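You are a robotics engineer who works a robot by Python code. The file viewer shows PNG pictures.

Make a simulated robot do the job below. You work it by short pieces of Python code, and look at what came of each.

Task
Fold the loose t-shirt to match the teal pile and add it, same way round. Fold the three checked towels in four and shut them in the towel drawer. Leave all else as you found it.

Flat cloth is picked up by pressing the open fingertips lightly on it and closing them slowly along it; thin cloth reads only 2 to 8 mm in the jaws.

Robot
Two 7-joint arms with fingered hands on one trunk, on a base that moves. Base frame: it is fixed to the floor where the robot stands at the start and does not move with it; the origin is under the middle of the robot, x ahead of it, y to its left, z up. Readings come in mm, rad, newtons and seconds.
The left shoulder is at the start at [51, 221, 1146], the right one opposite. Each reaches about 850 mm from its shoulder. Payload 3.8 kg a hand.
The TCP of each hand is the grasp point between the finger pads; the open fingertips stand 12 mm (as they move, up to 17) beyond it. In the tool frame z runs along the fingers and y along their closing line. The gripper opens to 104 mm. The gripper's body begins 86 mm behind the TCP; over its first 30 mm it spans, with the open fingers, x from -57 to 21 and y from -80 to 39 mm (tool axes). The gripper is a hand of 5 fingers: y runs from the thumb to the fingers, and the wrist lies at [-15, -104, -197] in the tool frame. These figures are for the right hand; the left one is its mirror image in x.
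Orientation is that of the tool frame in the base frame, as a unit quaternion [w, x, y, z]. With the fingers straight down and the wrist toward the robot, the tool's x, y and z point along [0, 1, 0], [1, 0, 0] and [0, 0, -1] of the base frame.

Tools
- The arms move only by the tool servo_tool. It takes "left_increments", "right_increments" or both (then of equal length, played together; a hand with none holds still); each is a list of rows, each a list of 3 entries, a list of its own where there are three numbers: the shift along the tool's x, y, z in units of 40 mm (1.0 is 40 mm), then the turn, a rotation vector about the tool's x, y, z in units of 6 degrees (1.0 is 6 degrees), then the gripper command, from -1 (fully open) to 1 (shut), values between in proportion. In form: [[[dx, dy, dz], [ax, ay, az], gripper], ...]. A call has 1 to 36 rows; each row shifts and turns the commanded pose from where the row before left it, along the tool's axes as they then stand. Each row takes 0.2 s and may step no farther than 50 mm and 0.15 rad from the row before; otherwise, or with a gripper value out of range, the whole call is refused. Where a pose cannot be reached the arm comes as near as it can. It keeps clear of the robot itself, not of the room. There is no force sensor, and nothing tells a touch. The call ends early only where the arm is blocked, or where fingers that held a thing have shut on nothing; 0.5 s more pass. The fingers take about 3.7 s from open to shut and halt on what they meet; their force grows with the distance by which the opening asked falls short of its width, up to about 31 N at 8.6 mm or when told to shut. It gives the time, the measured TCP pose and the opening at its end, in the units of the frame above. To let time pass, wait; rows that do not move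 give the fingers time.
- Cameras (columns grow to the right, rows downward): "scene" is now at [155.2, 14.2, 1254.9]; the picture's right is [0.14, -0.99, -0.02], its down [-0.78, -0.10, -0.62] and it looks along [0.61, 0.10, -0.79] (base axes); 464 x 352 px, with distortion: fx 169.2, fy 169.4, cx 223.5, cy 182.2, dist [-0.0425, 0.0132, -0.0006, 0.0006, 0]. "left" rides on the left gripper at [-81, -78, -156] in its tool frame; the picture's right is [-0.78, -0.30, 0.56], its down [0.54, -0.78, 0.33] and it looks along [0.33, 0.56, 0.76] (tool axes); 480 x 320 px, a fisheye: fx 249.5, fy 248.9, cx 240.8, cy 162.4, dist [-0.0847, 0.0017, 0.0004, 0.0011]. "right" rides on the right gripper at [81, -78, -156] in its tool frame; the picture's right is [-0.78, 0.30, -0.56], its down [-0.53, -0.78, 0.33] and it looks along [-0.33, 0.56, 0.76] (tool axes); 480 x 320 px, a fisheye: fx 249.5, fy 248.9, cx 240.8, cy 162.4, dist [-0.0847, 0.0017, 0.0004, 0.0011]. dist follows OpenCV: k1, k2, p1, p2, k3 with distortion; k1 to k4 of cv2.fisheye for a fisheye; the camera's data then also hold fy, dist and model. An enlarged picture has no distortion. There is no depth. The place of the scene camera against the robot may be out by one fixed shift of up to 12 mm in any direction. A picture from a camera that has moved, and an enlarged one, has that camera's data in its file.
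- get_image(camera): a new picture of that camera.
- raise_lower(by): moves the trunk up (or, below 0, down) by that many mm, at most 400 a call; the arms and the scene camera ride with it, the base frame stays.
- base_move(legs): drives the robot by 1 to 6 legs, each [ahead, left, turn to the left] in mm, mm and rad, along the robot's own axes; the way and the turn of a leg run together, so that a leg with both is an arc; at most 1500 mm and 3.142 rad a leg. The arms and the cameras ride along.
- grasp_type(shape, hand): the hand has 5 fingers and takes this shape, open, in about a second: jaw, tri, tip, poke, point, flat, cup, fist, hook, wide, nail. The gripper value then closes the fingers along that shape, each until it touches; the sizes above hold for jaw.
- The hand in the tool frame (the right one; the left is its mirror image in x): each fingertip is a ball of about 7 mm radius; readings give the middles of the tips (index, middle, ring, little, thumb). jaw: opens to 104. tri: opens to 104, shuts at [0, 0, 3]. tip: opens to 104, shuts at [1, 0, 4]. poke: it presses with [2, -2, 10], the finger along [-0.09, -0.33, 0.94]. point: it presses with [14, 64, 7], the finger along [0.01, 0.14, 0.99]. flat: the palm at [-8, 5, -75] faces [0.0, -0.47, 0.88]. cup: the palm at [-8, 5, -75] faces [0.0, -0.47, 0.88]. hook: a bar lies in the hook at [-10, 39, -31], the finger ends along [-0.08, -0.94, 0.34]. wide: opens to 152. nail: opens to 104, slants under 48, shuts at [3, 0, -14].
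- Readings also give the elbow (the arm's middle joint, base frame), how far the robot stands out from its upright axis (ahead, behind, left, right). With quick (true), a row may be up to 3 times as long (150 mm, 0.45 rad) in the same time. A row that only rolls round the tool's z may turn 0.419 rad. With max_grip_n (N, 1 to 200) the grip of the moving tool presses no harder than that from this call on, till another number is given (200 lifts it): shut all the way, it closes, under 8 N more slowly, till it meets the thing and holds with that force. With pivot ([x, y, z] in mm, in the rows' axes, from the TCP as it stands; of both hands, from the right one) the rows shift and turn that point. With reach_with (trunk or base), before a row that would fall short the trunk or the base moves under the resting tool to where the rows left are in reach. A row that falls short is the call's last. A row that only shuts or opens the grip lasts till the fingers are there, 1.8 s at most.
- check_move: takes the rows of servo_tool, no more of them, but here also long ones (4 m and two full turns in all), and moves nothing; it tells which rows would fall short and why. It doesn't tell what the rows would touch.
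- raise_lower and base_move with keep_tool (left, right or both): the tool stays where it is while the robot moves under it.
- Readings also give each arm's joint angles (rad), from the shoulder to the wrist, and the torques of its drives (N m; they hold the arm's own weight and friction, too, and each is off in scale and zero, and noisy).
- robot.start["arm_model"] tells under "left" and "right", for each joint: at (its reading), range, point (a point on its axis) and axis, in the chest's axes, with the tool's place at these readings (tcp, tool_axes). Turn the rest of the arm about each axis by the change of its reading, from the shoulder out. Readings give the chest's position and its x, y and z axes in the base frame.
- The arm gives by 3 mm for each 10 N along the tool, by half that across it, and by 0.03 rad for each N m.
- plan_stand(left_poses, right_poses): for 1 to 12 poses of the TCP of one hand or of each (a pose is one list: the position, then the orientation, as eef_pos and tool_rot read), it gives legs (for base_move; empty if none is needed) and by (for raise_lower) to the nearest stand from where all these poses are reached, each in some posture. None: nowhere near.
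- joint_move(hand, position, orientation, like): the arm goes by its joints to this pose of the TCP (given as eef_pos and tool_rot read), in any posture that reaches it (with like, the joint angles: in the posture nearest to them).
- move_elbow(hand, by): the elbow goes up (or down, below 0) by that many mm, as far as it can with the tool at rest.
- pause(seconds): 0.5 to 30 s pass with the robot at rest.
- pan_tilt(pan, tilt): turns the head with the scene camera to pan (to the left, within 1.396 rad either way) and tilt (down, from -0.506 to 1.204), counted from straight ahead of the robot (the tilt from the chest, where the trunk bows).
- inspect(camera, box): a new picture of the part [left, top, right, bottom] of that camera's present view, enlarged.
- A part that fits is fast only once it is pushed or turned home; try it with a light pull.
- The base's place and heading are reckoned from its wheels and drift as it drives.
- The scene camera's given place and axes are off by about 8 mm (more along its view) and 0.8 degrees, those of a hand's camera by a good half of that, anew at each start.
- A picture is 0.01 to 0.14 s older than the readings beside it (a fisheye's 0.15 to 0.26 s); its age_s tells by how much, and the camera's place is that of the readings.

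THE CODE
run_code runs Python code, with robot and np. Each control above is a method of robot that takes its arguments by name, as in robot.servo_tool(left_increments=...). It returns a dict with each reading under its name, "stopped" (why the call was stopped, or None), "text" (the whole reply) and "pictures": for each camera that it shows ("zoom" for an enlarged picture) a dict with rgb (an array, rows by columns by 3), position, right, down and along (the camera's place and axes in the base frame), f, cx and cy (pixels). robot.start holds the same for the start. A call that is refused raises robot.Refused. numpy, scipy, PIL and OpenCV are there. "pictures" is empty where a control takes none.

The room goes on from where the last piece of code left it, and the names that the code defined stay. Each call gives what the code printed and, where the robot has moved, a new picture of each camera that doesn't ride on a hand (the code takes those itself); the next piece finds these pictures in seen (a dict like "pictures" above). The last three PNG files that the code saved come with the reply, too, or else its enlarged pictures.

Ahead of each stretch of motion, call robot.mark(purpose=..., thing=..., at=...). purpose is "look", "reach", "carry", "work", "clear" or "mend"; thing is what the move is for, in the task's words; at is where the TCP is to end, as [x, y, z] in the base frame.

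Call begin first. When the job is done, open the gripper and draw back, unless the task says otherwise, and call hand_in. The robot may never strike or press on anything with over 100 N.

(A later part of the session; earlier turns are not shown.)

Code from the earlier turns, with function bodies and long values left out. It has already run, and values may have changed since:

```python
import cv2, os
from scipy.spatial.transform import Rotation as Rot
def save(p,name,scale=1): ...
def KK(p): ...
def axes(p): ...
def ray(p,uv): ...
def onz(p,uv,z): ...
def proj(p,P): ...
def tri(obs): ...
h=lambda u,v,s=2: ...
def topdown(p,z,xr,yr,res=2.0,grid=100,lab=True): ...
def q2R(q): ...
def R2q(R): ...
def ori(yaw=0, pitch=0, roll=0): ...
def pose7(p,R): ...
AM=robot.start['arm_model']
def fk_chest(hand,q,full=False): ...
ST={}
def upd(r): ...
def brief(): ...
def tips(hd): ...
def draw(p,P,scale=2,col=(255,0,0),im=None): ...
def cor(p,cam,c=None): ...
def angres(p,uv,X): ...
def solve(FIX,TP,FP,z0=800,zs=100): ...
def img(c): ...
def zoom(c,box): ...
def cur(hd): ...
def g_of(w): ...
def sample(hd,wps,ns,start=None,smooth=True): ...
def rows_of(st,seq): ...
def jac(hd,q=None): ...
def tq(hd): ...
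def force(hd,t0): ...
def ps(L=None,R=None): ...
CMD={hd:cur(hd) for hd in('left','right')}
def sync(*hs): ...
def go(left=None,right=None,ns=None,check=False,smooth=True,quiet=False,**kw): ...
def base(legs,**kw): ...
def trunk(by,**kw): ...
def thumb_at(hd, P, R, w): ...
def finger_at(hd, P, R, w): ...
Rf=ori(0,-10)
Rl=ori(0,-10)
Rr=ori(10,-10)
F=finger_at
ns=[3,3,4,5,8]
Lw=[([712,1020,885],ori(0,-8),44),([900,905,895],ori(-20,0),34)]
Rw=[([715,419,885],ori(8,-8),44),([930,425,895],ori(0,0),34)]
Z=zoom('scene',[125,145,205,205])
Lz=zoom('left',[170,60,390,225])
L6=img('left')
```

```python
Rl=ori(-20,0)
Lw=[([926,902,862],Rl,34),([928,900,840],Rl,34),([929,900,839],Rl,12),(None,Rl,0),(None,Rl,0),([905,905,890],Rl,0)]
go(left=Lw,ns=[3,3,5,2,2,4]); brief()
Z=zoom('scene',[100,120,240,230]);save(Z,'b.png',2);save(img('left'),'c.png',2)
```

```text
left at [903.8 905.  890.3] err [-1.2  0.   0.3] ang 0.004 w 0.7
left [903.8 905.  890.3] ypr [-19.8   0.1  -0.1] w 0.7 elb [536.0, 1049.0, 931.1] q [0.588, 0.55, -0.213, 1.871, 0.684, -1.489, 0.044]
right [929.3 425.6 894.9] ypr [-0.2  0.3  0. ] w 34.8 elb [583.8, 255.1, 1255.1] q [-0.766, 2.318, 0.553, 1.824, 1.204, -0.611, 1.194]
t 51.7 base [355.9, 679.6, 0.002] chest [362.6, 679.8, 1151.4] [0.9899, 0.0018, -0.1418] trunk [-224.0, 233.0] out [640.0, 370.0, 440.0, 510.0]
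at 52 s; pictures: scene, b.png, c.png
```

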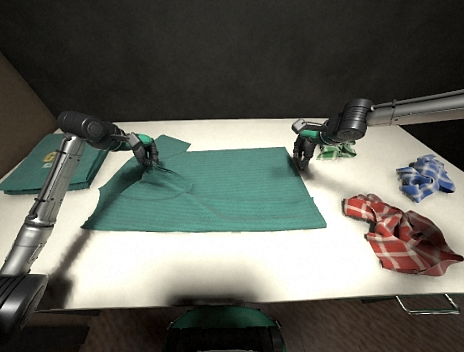

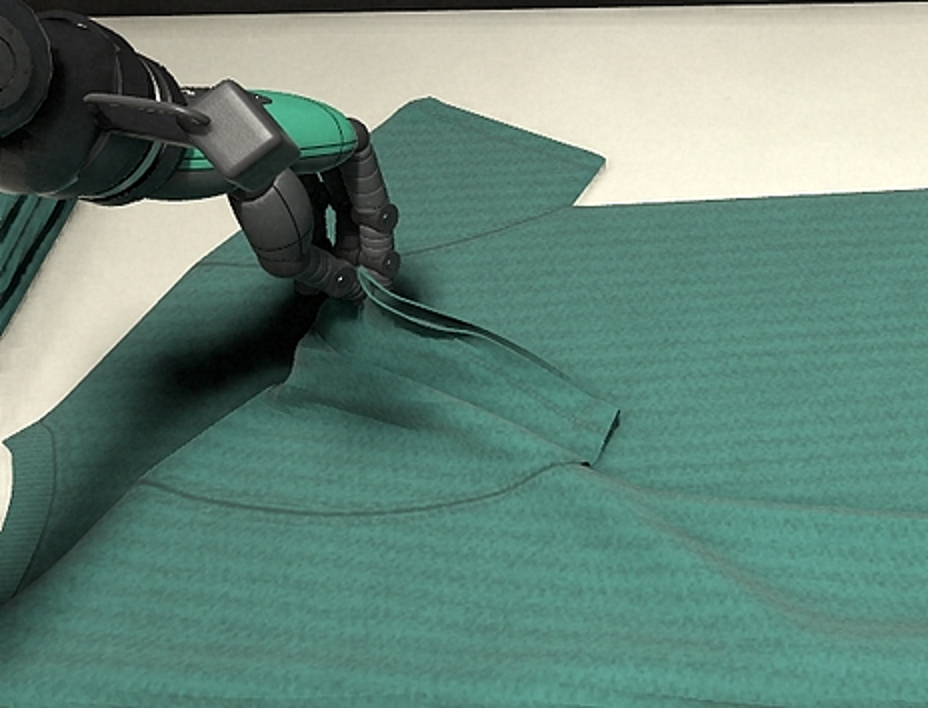

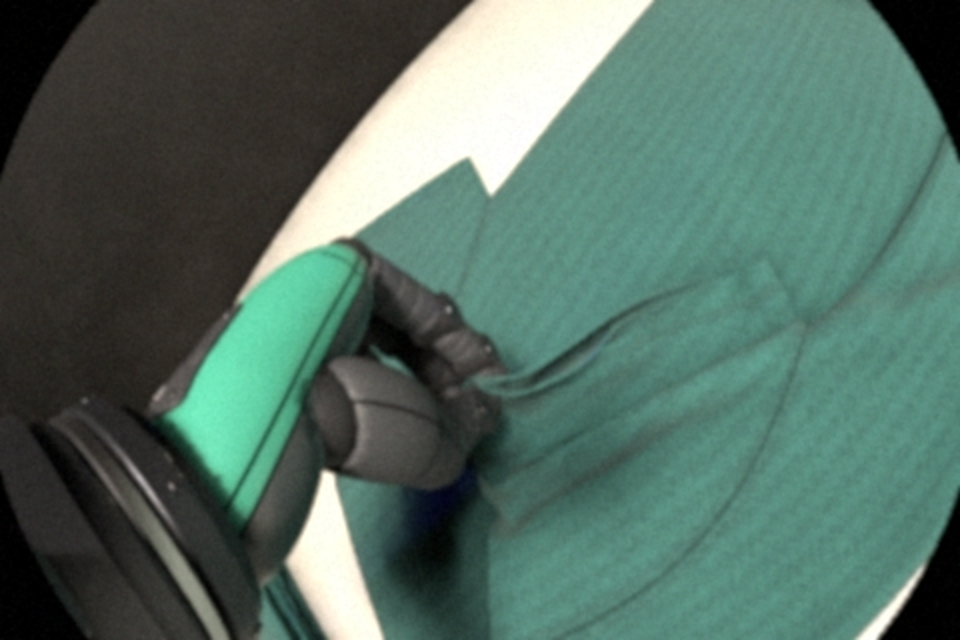

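```python
Lw=[([850,910,1005],ori(-35,0),0),([735,912,1072],ori(-60,0),0),([655,912,1045],ori(-80,0),0),([612,912,1012],ori(-88,0),0)]
ns=[5,6,5,3]
if go(left=Lw,ns=ns,check=True): go(left=Lw,ns=ns); brief()
Z=zoom('scene',[20,110,350,300]);save(Z,'b.png',2);save(topdown(Z,826,(550,1300),(300,1200),1.0,50),'a.png')
```

```text
max step 29 mm 0.073 rad; every row is in reach
left at [ 611.4  912.5 1012.1] err [-0.6  0.5  0.1] ang 0.004 w 1.0
left [ 611.4  912.5 1012.1] ypr [-88.2  -0.1   0.1] w 1.0 elb [410.0, 1156.1, 999.9] q [0.03, 1.004, 0.576, 2.489, 1.995, -1.778, -0.625]
right [929.4 425.7 894.9] ypr [-0.2  0.3  0. ] w 34.8 elb [583.0, 254.7, 1255.0] q [-0.763, 2.316, 0.553, 1.826, 1.206, -0.613, 1.192]
t 56.3 base [355.9, 679.6, 0.002] chest [363.3, 680.0, 1150.5] [0.9897, 0.0018, -0.143] trunk [-224.0, 233.0] out [640.0, 370.0, 560.0, 510.0]
at 56 s; pictures: scene, b.png, a.png
```

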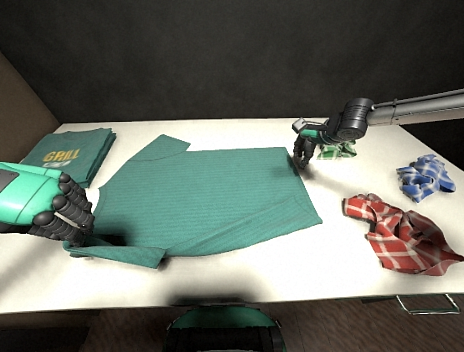

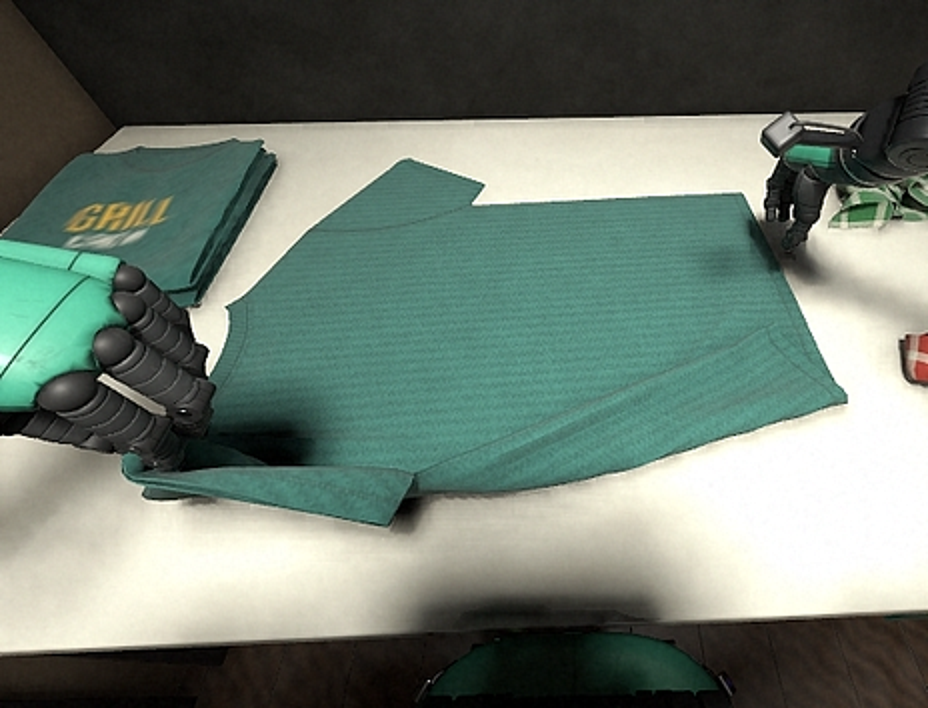

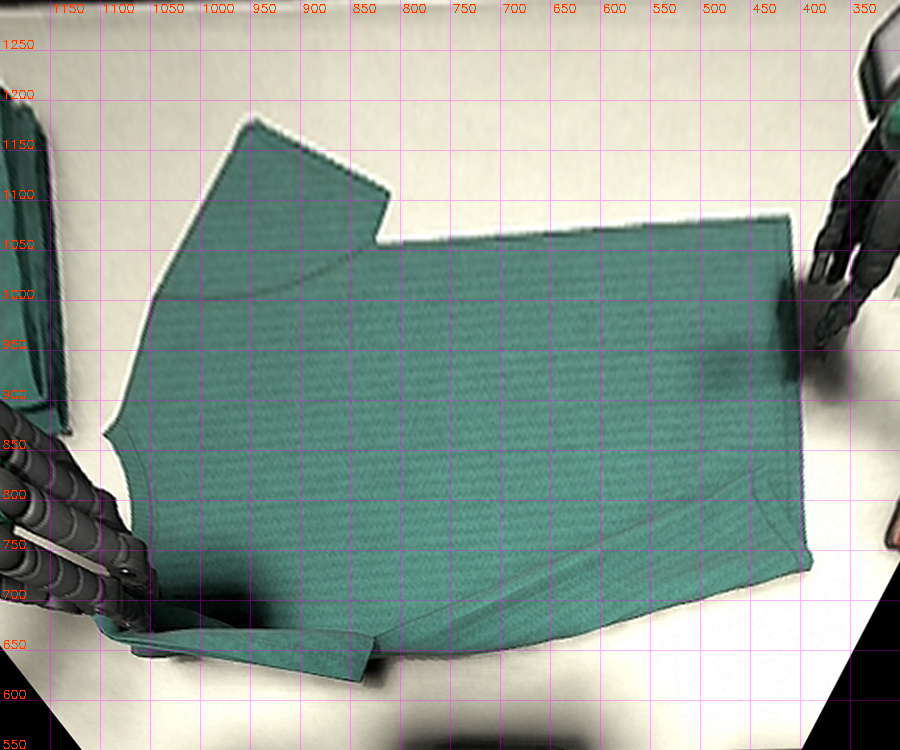

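```python
Lw=[([665,912,1028],ori(-75,0),0),([765,913,985],ori(-45,0),0),([845,914,905],ori(-22,-10),0),([878,915,856],ori(-15,-20),0)]
ns=[4,6,6,4]
robot.mark(purpose='work',thing='loose t-shirt',at=[878,915,856])
if go(left=Lw,ns=ns,check=True): go(left=Lw,ns=ns); brief()
Z=zoom('scene',[60,120,340,270]);save(Z,'b.png',2);save(topdown(Z,826,(550,1300),(300,1200),1.0,50),'a.png')
```

```text
max step 20 mm 0.087 rad; every row is in reach
left at [877.9 914.6 856.6] err [-0.1 -0.4  0.6] ang 0.005 w 0.5
left [877.9 914.6 856.6] ypr [-15.2 -20.2  -0.1] w 0.5 elb [572.0, 1093.0, 1003.0] q [0.918, 0.78, -0.698, 1.688, 0.958, -1.566, 0.312]
right [929.5 425.7 894.8] ypr [-0.2  0.2  0. ] w 34.8 elb [584.0, 255.0, 1255.0] q [-0.763, 2.316, 0.553, 1.826, 1.206, -0.613, 1.192]
t 61.1 base [355.9, 679.6, 0.002] chest [363.4, 679.9, 1150.6] [0.9897, 0.0019, -0.1431] trunk [-224.0, 233.0] out [640.0, 370.0, 490.0, 510.0]
at 61 s; pictures: scene, b.png, a.png
```

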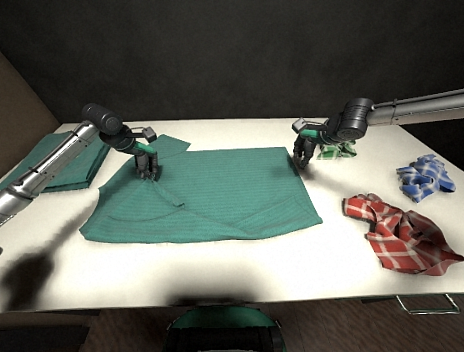

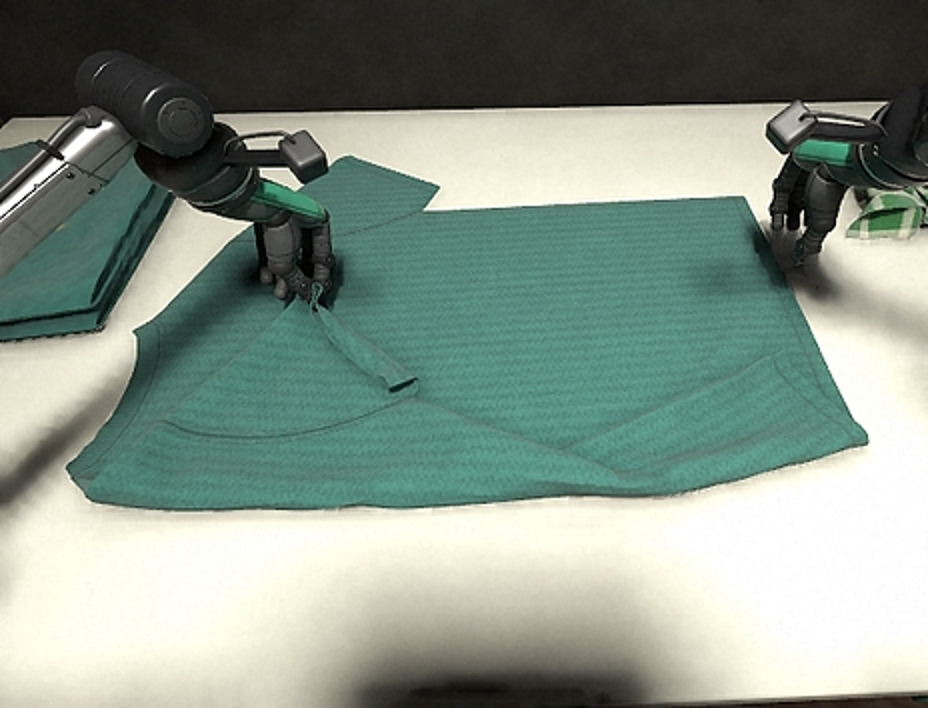

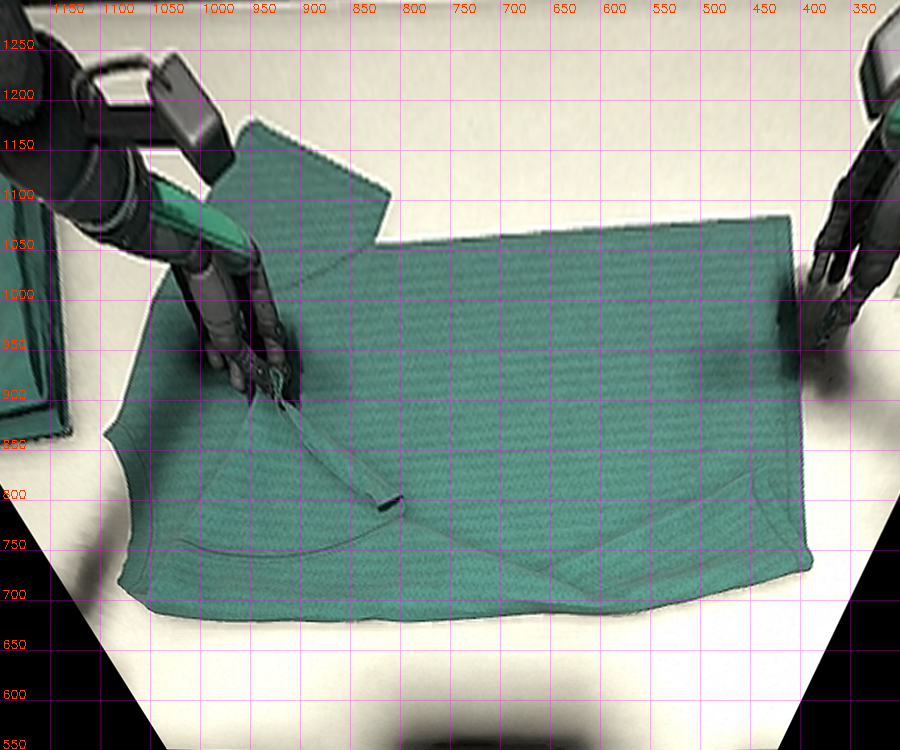

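```python
Rl=ori(-15,-10);Rr=ori(0,-12)
Lw=[([880,915,850],ori(-15,-20),0),([893,912,852],ori(-15,-20),30),([890,905,885],ori(-15,-15),34),(F('left',[762,835,862],Rl,34),Rl,34),(F('left',[758,830,824],Rl,34),Rl,34)]
Rw=[([915,430,893],ori(0,-2),34),([860,450,890],ori(0,-6),34),([815,462,885],ori(0,-10),34),(F('right',[808,470,850],Rr,34),Rr,34),(F('right',[808,470,826],Rr,34),Rr,34)]
ns=[1,6,3,6,4]
robot.mark(purpose='mend',thing='loose t-shirt',at=F('right',[798,420,826],Rr,34).tolist())
if go(left=Lw,right=Rw,ns=ns,check=True):
    go(left=Lw,right=Rw,ns=ns)
    go(right=[(F('right',[798,422,826],Rr,34),Rr,34)],ns=[7])
Z=zoom('scene',[60,120,340,270]);save(Z,'b.png',2);save(topdown(Z,826,(550,1300),(300,1200),1.0,50),'a.png');save(img('right'),'c.png',2)
```

```text
max step 39 mm 0.035 rad; every row is in reach
left at [734.3 834.5 839.8] err [-0.5  0.3  1. ] ang 0.002 w 35.3
right at [784.2 472.4 842. ] err [-0.6  0.4  0.4] ang 0.006 w 34.8
right at [773.6 425.  842.2] err [-1.2  1.   0.6] ang 0.003 w 35.5
at 68 s; pictures: scene, b.png, a.png, c.png
```

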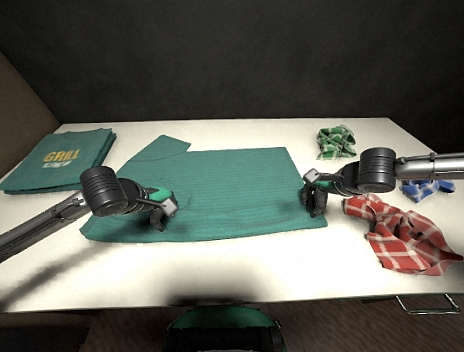

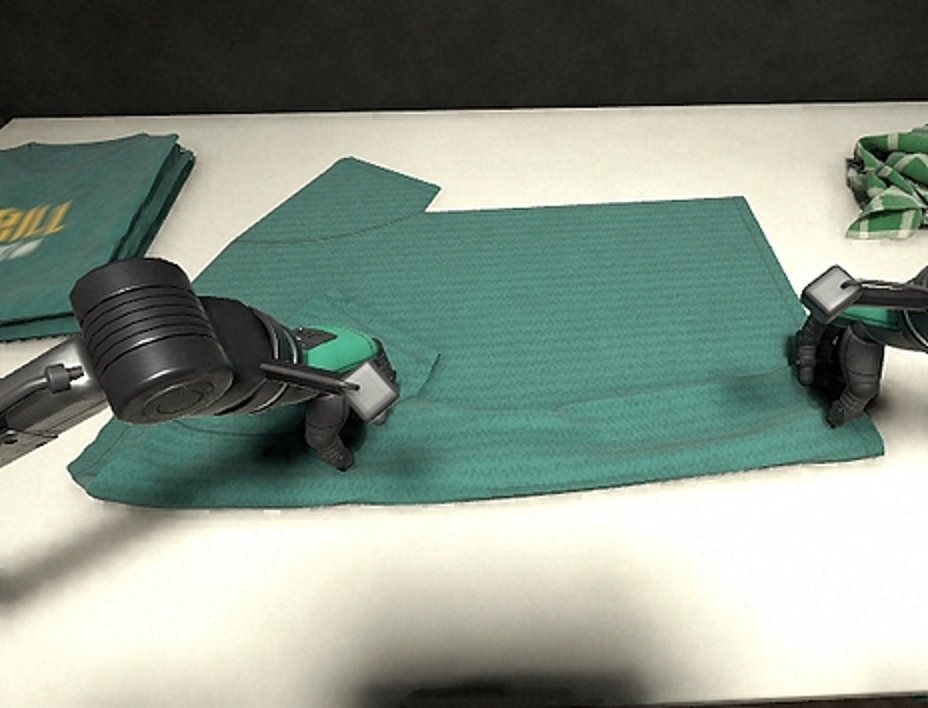

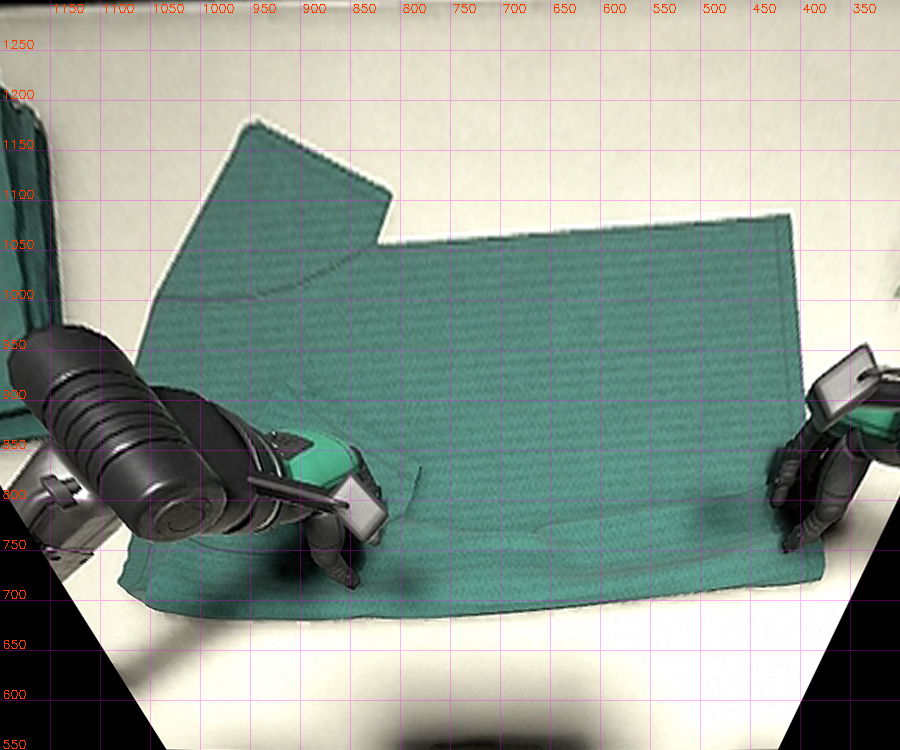

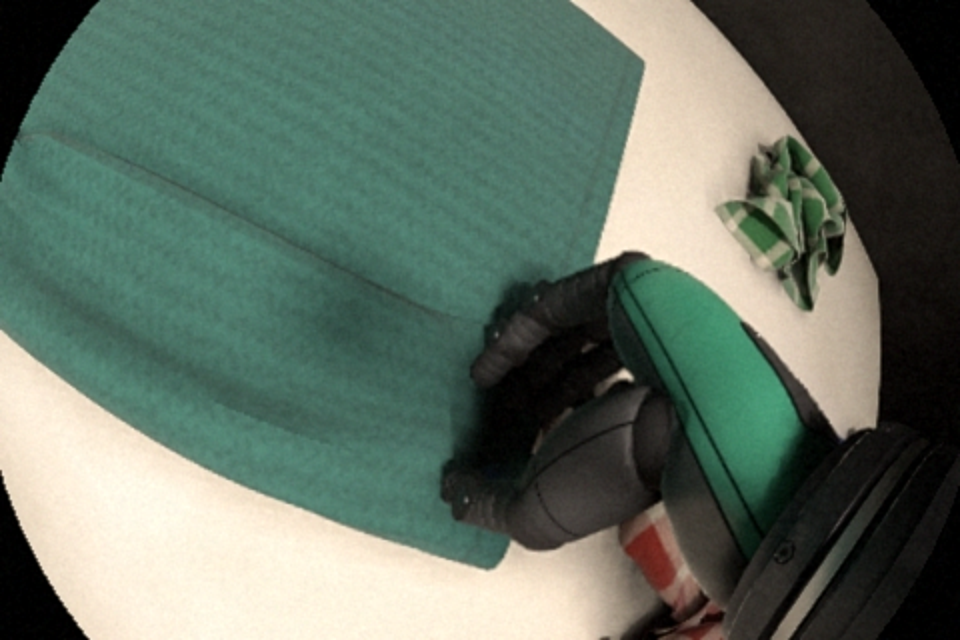

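```python
print(ps([([1161,944,834],ori(0,0))],[([1066,432,834],ori(0,0))]))
print(ps([([1161,944,834],ori(0,0)),([762,925,850],ori(-30,0))],[([1066,432,834],ori(0,0)),([935,425,850],ori(0,0))]))
for zz in (1350,1420,1480):
    print(zz,ps([([1120,944,834],ori(0,0)),([1000,944,zz],ori(0,45))],[([1066,432,834],ori(0,0))]))
print(ps([([1100,944,1450],ori(0,45))],[([1100,432,1450],ori(0,45))]))
print(ps([([1200,944,1400],ori(0,45))],[([1200,432,1400],ori(0,45))]))
```

```text
legs: [[75.0, 0.0, 0.0], [0.0, 0.0, -0.262]] by: -100.0
legs: [] by: -200.0
1350 legs: [[75.0, 0.0, 0.0]] by: -100.0
1420 legs: [[75.0, 75.0, 0.0]] by: -100.0
1480 legs: [[75.0, 75.0, 0.0]] by: -100.0
legs: [] by: 200.0
legs: None by: None
at 68 s; pictures: scene
```

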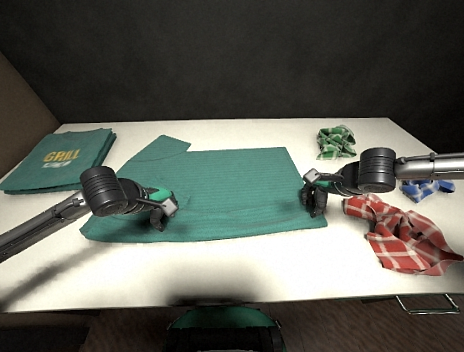

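```python
Lw=[([742,838,885],ori(-12,-8),34),([1050,944,975],ori(0,0),30)]
Rw=[([780,425,885],ori(0,-10),34),([1040,432,975],ori(0,0),30)]
robot.mark(purpose='reach',thing='loose t-shirt',at=[1161,944,834])
if go(left=Lw,right=Rw,ns=[3,12],check=True):
    go(left=Lw,right=Rw,ns=[3,12]); trunk(-100); brief()
print(go(left=[([1161,944,834],ori(0,0),30)],right=[([1066,432,834],ori(0,0),30)],ns=[8],check=True))
Z=zoom('scene',[40,100,380,330]);save(Z,'b.png',2);save(topdown(Z,826,(550,1300),(300,1200),1.0,50),'a.png')
```

```text
max step 45 mm 0.021 rad; every row is in reach
left at [1049.4  944.   975.8] err [-0.6  0.   0.8] ang 0.006 w 30.7
right at [1038.7  432.2  975.8] err [-1.3  0.2  0.8] ang 0.003 w 29.0
left [1048.7  944.4  878.3] ypr [ 0.2  0.2 -0. ] w 30.5 elb [673.1, 1029.1, 902.1] q [1.248, 0.489, -0.384, 1.429, 0.559, -1.569, 0.265]
right [1038.5  432.2  878.3] ypr [-0.2  0.2 -0.1] w 29.0 elb [643.0, 283.8, 1154.0] q [-0.637, 2.429, 0.749, 1.499, 1.641, -0.75, 0.763]
t 73.4 base [355.9, 679.6, 0.002] chest [403.3, 679.9, 1041.4] [0.9588, 0.0018, -0.2839] trunk [-124.0, 333.0] out [760.0, 370.0, 420.0, 480.0]
max step 15 mm 0.001 rad; every row is in reach
True
at 73 s; pictures: scene, b.png, a.png
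```

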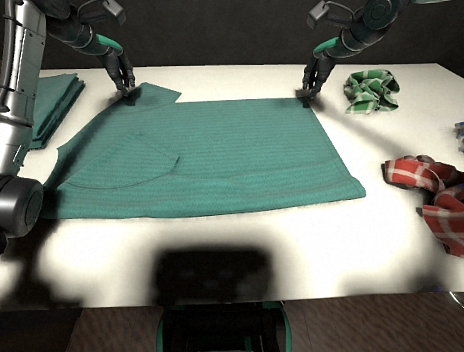

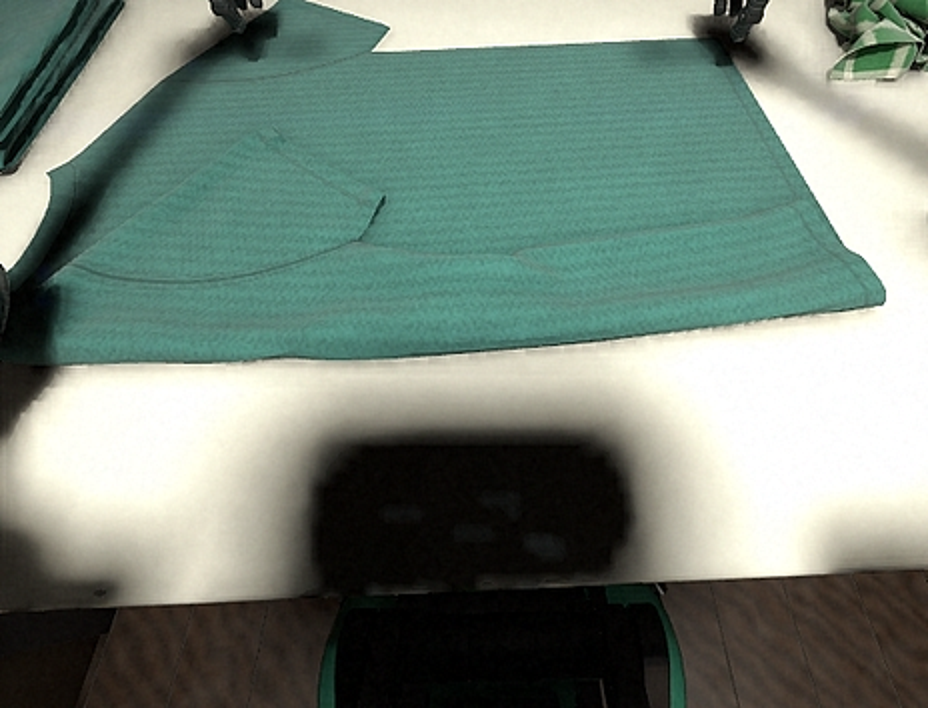

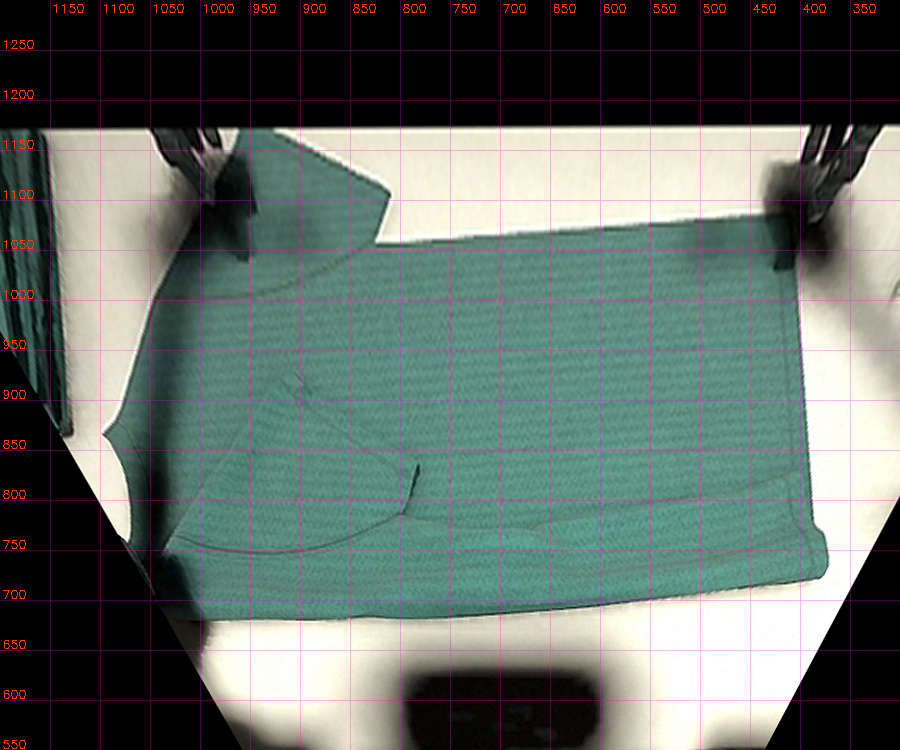

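```python
go(left=[([1150,944,868],ori(0,0),30),([1163,944,848],ori(0,0),30)],right=[([1062,432,865],ori(0,0),30),([1068,433,848],ori(0,0),30)],ns=[6,3])
Ll=img('left');Rr_=img('right')
def mk(im,P,xr,yr,res,col=(255,0,0)):
    for p in np.array(P).reshape(-1,3): cv2.circle(im,(int(round((yr[1]-p[1])/res)),int(round((xr[1]-p[0])/res))),int(7/res),col,1)
    return im
def handmap(hd,p=None,z=824,half=110,res=0.5,c=None):
    p=img(hd) if p is None else p; c=cur(hd)[0] if c is None else c
    xr=(round(c[0])-half,round(c[0])+half);yr=(round(c[1])-half,round(c[1])+half)
    return mk(topdown(p,z,xr,yr,res,50),tips(hd),xr,yr,res)
save(np.hstack([handmap('left',Ll),handmap('right',Rr_)]),'a.png')
save(np.hstack([Ll['rgb'],Rr_['rgb']]),'c.png',1.5)
```

```text
left at [1164.2  943.1  844.7] err [ 1.2 -0.9 -3.3] ang 0.005 w 30.5
right at [1068.9  432.8  845.3] err [ 0.9 -0.2 -2.7] ang 0.002 w 29.0
at 76 s; pictures: scene, a.png, c.png
```

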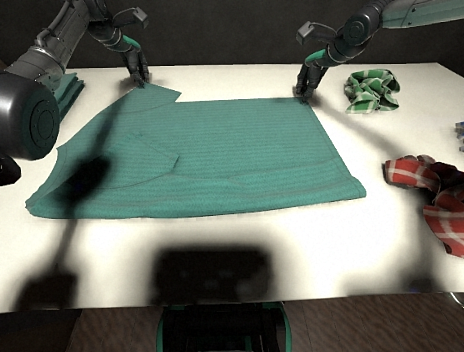

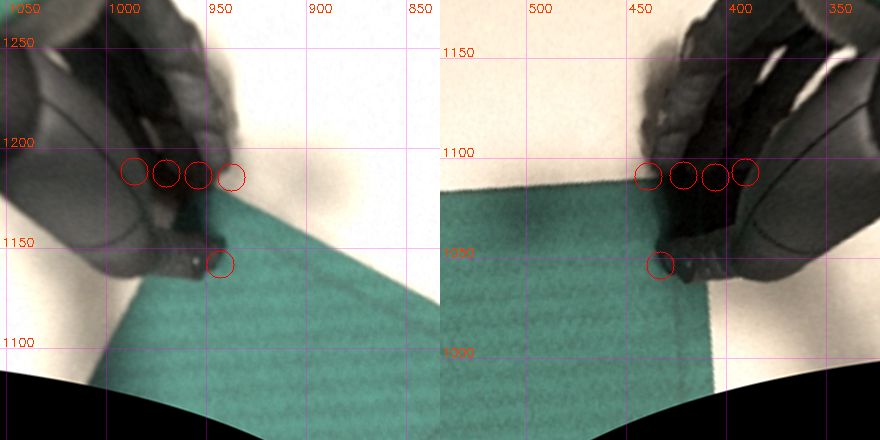

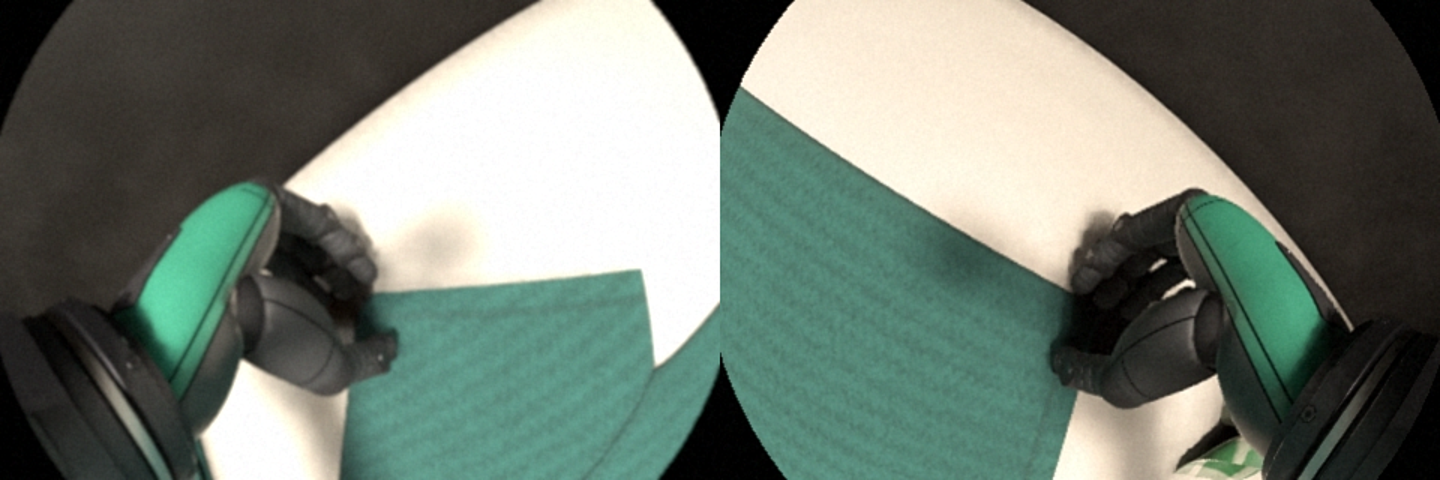

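```python
sync()
R0_=ori(0,0)
robot.mark(purpose='work',thing='loose t-shirt',at=[765,925,850])
go(left=[([1165,946,829],R0_,30),([1156,946,829],R0_,12),([1151,946,829],R0_,0),(None,None,0),([1138,945,868],R0_,0)],
   right=[([1073,433,828.5],R0_,30),([1064,433,828.5],R0_,12),([1059,433,828.5],R0_,0),(None,None,0),([1050,433,858],R0_,0)],ns=[3,5,2,3,4],smooth=False)
Ll=img('left');Rr_=img('right')
save(np.hstack([Ll['rgb'],Rr_['rgb']]),'c.png',1.5);save(zoom('scene',[90,30,350,170]),'b.png',2)
```

```text
left at [1137.8  945.5  869.4] err [-0.2  0.5  1.4] ang 0.000 w 0.0
right at [1049.5  432.5  858.7] err [-0.5 -0.5  0.7] ang 0.005 w 1.9
at 80 s; pictures: scene, c.png, b.png
```

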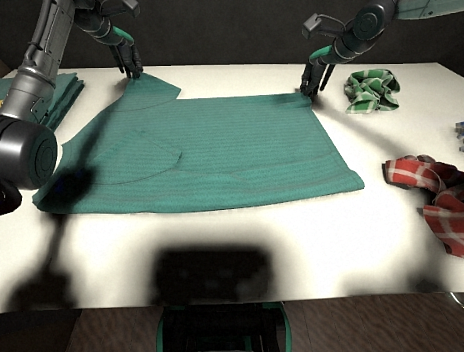

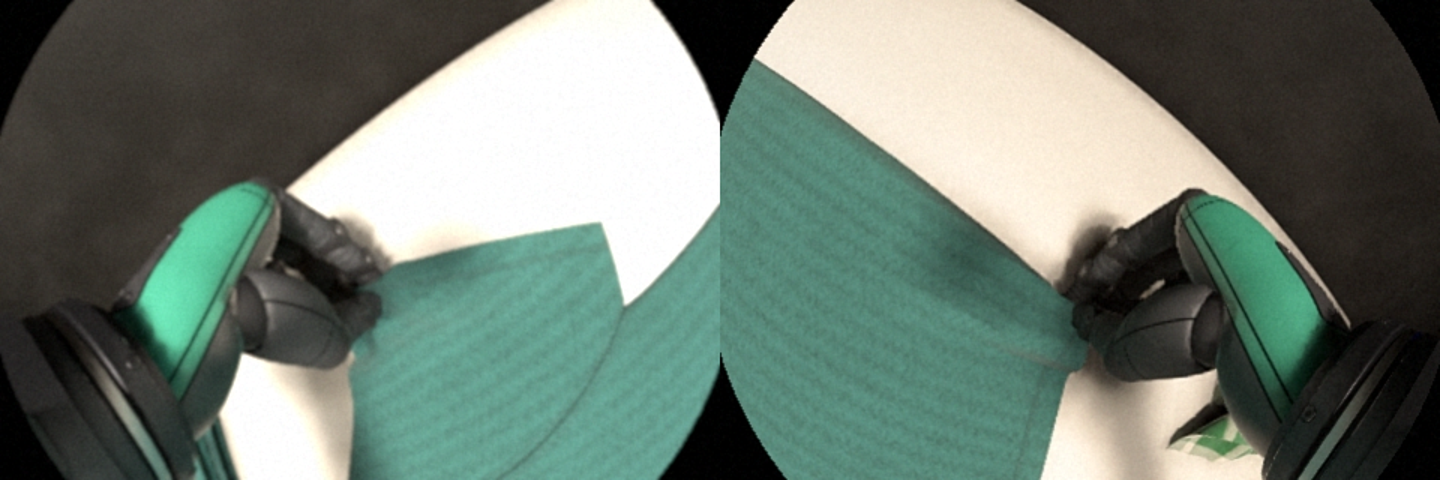

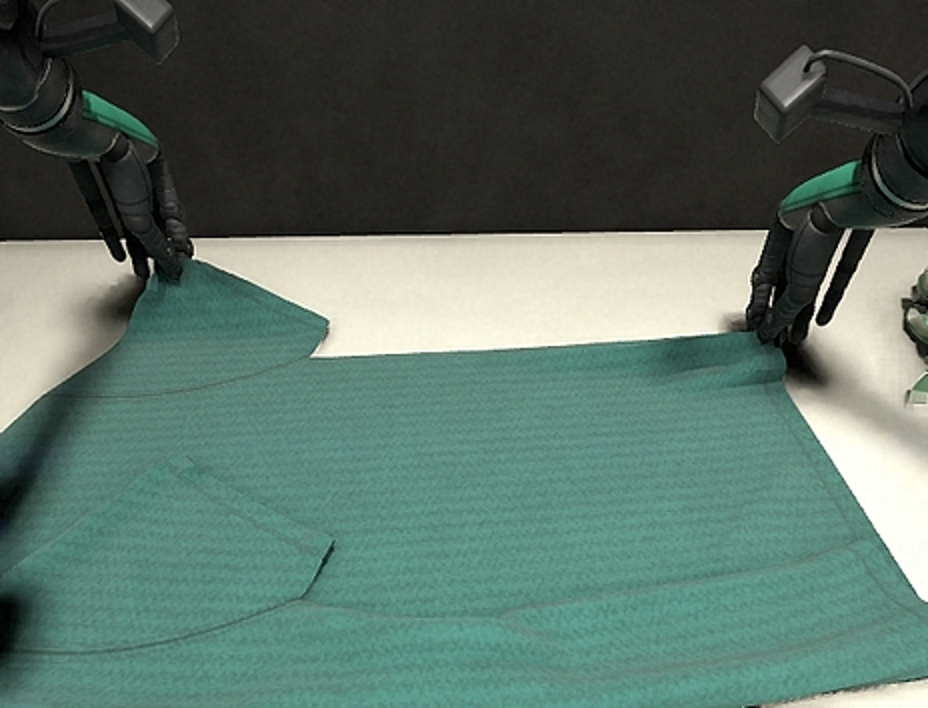

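```python
Z=zoom('scene',[10,40,400,260]);save(topdown(Z,826,(550,1300),(300,1200),1.0,50),'a.png')
save(zoom('left',[190,130,310,250]),'b.png',1.2);save(zoom('right',[180,140,300,260]),'c.png',1.2)
print(ST['left_fingertips'],ST['right_fingertips'])
```

```text
[[-7.1, 13.3, 5.9], [10.7, 5.9, 4.1], [27.7, 2.2, -0.1], [43.6, 4.5, -11.6], [-1.3, 0.3, -0.9]] [[6.3, 12.0, 4.7], [-12.0, 7.0, 3.4], [-28.2, 4.0, -0.2], [-43.3, 6.0, -11.7], [0.3, 2.8, -1.0]]
at 80 s; pictures: a.png, b.png, c.png
```

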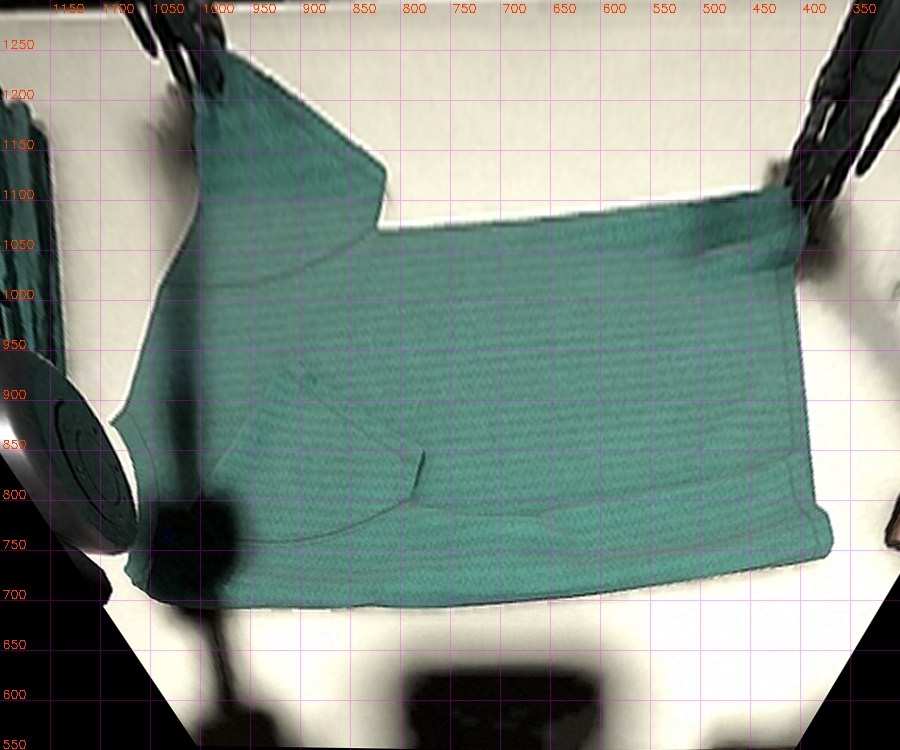

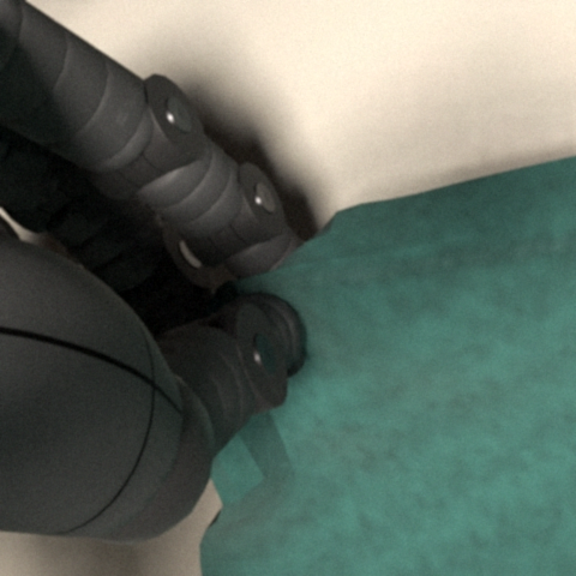

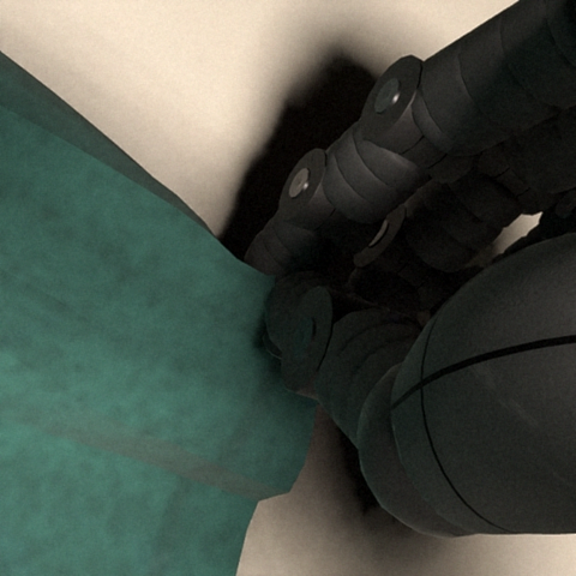

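```python
def chestT(): 
    C=np.array(ST['chest axes']).T;U,_,V=np.linalg.svd(C);return np.array(ST['chest position'],float),U@V
def ik(hd,P,R,q0,chest=None,it=40):
    cp,C=chestT() if chest is None else chest
    Pc=C.T@(np.array(P,float)-cp);Rc=C.T@R;q=np.array(q0,float);rg=np.array(AM[hd]['range'])
    for i in range(it):
        p,r,pts,ax=fk_chest(hd,q,True)
        e=np.r_[(Pc-p)/1000,Rot.from_matrix(Rc@r.T).as_rotvec()*0.3]
        if np.linalg.norm(e)<3e-4: break
        J=np.r_[np.cross(ax,p-pts).T/1000,ax.T*0.3]
        for k in range(3):
            dq=J.T@np.linalg.solve(J@J.T+1e-4*np.eye(6),e)
            bad=((q+dq>rg[:,1])&(q>rg[:,1]-1e-3))|((q+dq<rg[:,0])&(q<rg[:,0]+1e-3))
            if not bad.any(): break
            J[:,bad]=0
        q=np.clip(q+dq*min(1,0.3/(np.abs(dq).max()+1e-9)),rg[:,0],rg[:,1])
    p,r,pts,ax=fk_chest(hd,q,True)
    return q,np.linalg.norm(Pc-p),np.linalg.norm(Rot.from_matrix(Rc@r.T).as_rotvec()),pts@C.T+cp
def predict(hd,wps,ns,q0=None,chest=None,start=None,pr=True):
    st,seq=sample(hd,wps,ns,start=CMD[hd] if start is None else start);q=ST[hd+'_joint angles'] if q0 is None else q0;T=np.cumsum(ns)
    for i,(p,R,w) in enumerate(seq):
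        q,e,a,pts=ik(hd,p,R,q,chest)
        if pr and i+1 in T: print(hd,p.round(),'e %.0f %.2f'%(e,a),'elb',pts[3].round(),'wr',pts[5].round(),q.round(2))
    return q
brief()
Lw=[([1070,938,938],ori(-5,0),0),([960,928,992],ori(-15,0),0),([850,919,938],ori(-28,0),0),([772,912,858],ori(-38,0),0)]
Rw=[([1032,431,872],ori(0,3),0),([1004,428,883],ori(0,8),0),([968,425,871],ori(0,14),0),([942,422,851],ori(0,20),0)]
ns=[5,6,6,6]
predict('left',Lw,ns);predict('right',Rw,ns);go(left=Lw,right=Rw,ns=ns,check=True)
```

```text
left [1137.8  945.5  869.4] ypr [ 0. -0.  0.] w 0.0 elb [718.9, 974.1, 968.0] q [1.545, 0.293, -0.442, 0.789, 0.497, -1.311, 0.087]
right [1049.5  432.5  858.7] ypr [-0.1 -0.2  0.1] w 1.9 elb [655.0, 287.1, 1138.0] q [-0.721, 2.44, 0.799, 1.442, 1.618, -0.747, 0.747]
t 79.6 base [355.9, 679.6, 0.002] chest [404.3, 679.9, 1040.9] [0.9584, 0.0018, -0.2855] trunk [-124.0, 333.0] out [840.0, 370.0, 360.0, 470.0]
left [1070.  938.  938.] e 0 0.00 elb [ 702. 1009.  946.] wr [ 967.  962. 1135.] [ 1.45  0.42 -0.38  1.24  0.59 -1.61  0.12]
left [960. 928. 992.] e 0 0.00 elb [ 678. 1043.  927.] wr [ 863.  969. 1189.] [ 1.34  0.53 -0.24  1.7   0.79 -1.91  0.14]
left [850. 919. 938.] e 0 0.00 elb [ 611. 1068.  857.] wr [ 765.  981. 1135.] [ 0.94  0.61  0.    2.15  1.01 -1.98  0.1 ]
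left [772. 912. 858.] e 0 0.00 elb [ 511. 1065.  796.] wr [ 699.  988. 1055.] [ 0.46  0.57  0.24  2.43  1.08 -1.89 -0.09]
right [1032.  431.  872.] e 0 0.00 elb [ 634.  271. 1148.] wr [ 917.  416. 1063.] [-0.63  2.37  0.76  1.59  1.5  -0.73  0.87]
right [1004.  428.  883.] e 0 0.00 elb [ 603.  246. 1152.] wr [ 873.  413. 1064.] [-0.52  2.26  0.7   1.79  1.28 -0.72  1.05]
right [968. 425. 871.] e 0 0.00 elb [ 571.  215. 1132.] wr [ 819.  410. 1037.] [-0.46  2.09  0.64  2.03  0.94 -0.75  1.28]
right [942. 422. 851.] e 0 0.00 elb [ 546.  193. 1099.] wr [ 776.  407. 1001.] [-0.49  1.94  0.61  2.19  0.61 -0.8   1.45]
max step 22 mm 0.038 rad; every row is in reach
at 80 s; pictures: scene
```

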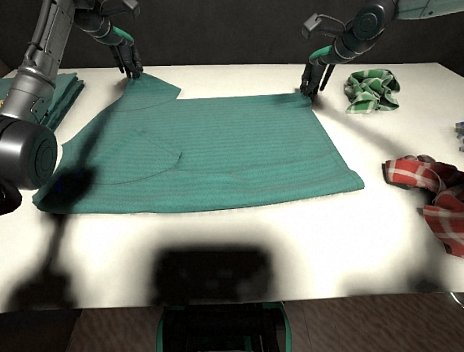

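```python
upd(robot.move_elbow(hand='left',by=50)); brief()
predict('left',Lw,ns)
if go(left=Lw[:2],right=Rw[:2],ns=ns[:2],check=True): go(left=Lw[:2],right=Rw[:2],ns=ns[:2]); brief()
predict('left',Lw[2:],ns[2:])
Z=zoom('scene',[10,20,400,260]);save(Z,'b.png',2);save(topdown(Z,826,(550,1300),(300,1200),1.0,50),'a.png')
```

```text
left [1137.9  944.8  868.4] ypr [-0.2  0.2 -0.4] w 0.0 elb [711.9, 1014.0, 1012.0] q [1.742, 0.483, -1.131, 0.792, 1.063, -1.136, 0.267]
right [1049.8  432.5  857.8] ypr [-0.1 -0.2  0.1] w 1.9 elb [654.9, 286.9, 1138.9] q [-0.726, 2.442, 0.799, 1.44, 1.618, -0.744, 0.749]
t 81.3 base [355.9, 679.6, 0.002] chest [404.1, 680.1, 1042.1] [0.9588, 0.0018, -0.2842] trunk [-124.0, 333.0] out [840.0, 370.0, 400.0, 470.0]
left [1070.  938.  938.] e 0 0.00 elb [ 679. 1074. 1022.] wr [ 967.  962. 1135.] [ 1.76  0.72 -1.09  1.24  1.12 -1.34  0.36]
left [960. 928. 992.] e 0 0.00 elb [ 625. 1131. 1029.] wr [ 863.  969. 1189.] [ 1.76  0.98 -0.98  1.7   1.32 -1.49  0.38]
left [850. 919. 938.] e 0 0.00 elb [ 529. 1181. 1023.] wr [ 765.  981. 1135.] [ 1.56  1.35 -0.92  2.15  1.53 -1.29  0.3 ]
left [772. 912. 858.] e 0 0.00 elb [ 442. 1194. 1048.] wr [ 699.  988. 1055.] [ 1.39  1.68 -1.03  2.43  1.59 -0.94  0.13]
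max step 22 mm 0.029 rad; every row is in reach
left at [959.2 929.1 991.6] err [-0.8  1.1 -0.4] ang 0.005 w 0.0
right at [1003.5  427.7  883.6] err [-0.5 -0.3  0.6] ang 0.008 w 1.9
left [959.2 929.1 991.6] ypr [-14.8   0.2   0. ] w 0.0 elb [622.0, 1132.0, 1031.1] q [1.772, 0.993, -1.0, 1.702, 1.328, -1.473, 0.384]
right [1003.5  427.7  883.6] ypr [0.1 7.5 0.1] w 1.9 elb [602.7, 246.1, 1152.9] q [-0.52, 2.26, 0.698, 1.787, 1.299, -0.717, 1.037]
t 84.1 base [355.9, 679.6, 0.002] chest [403.9, 680.1, 1042.2] [0.9588, 0.0017, -0.2839] trunk [-124.0, 333.0] out [690.0, 370.0, 530.0, 520.0]
left [850. 919. 938.] e 0 0.00 elb [ 528. 1182. 1025.] wr [ 765.  981. 1135.] [ 1.59  1.36 -0.95  2.15  1.53 -1.28  0.3 ]
left [772. 912. 858.] e 0 0.00 elb [ 442. 1194. 1047.] wr [ 699.  988. 1055.] [ 1.42  1.68 -1.06  2.43  1.58 -0.95  0.13]
at 84 s; pictures: scene, b.png, a.png
```

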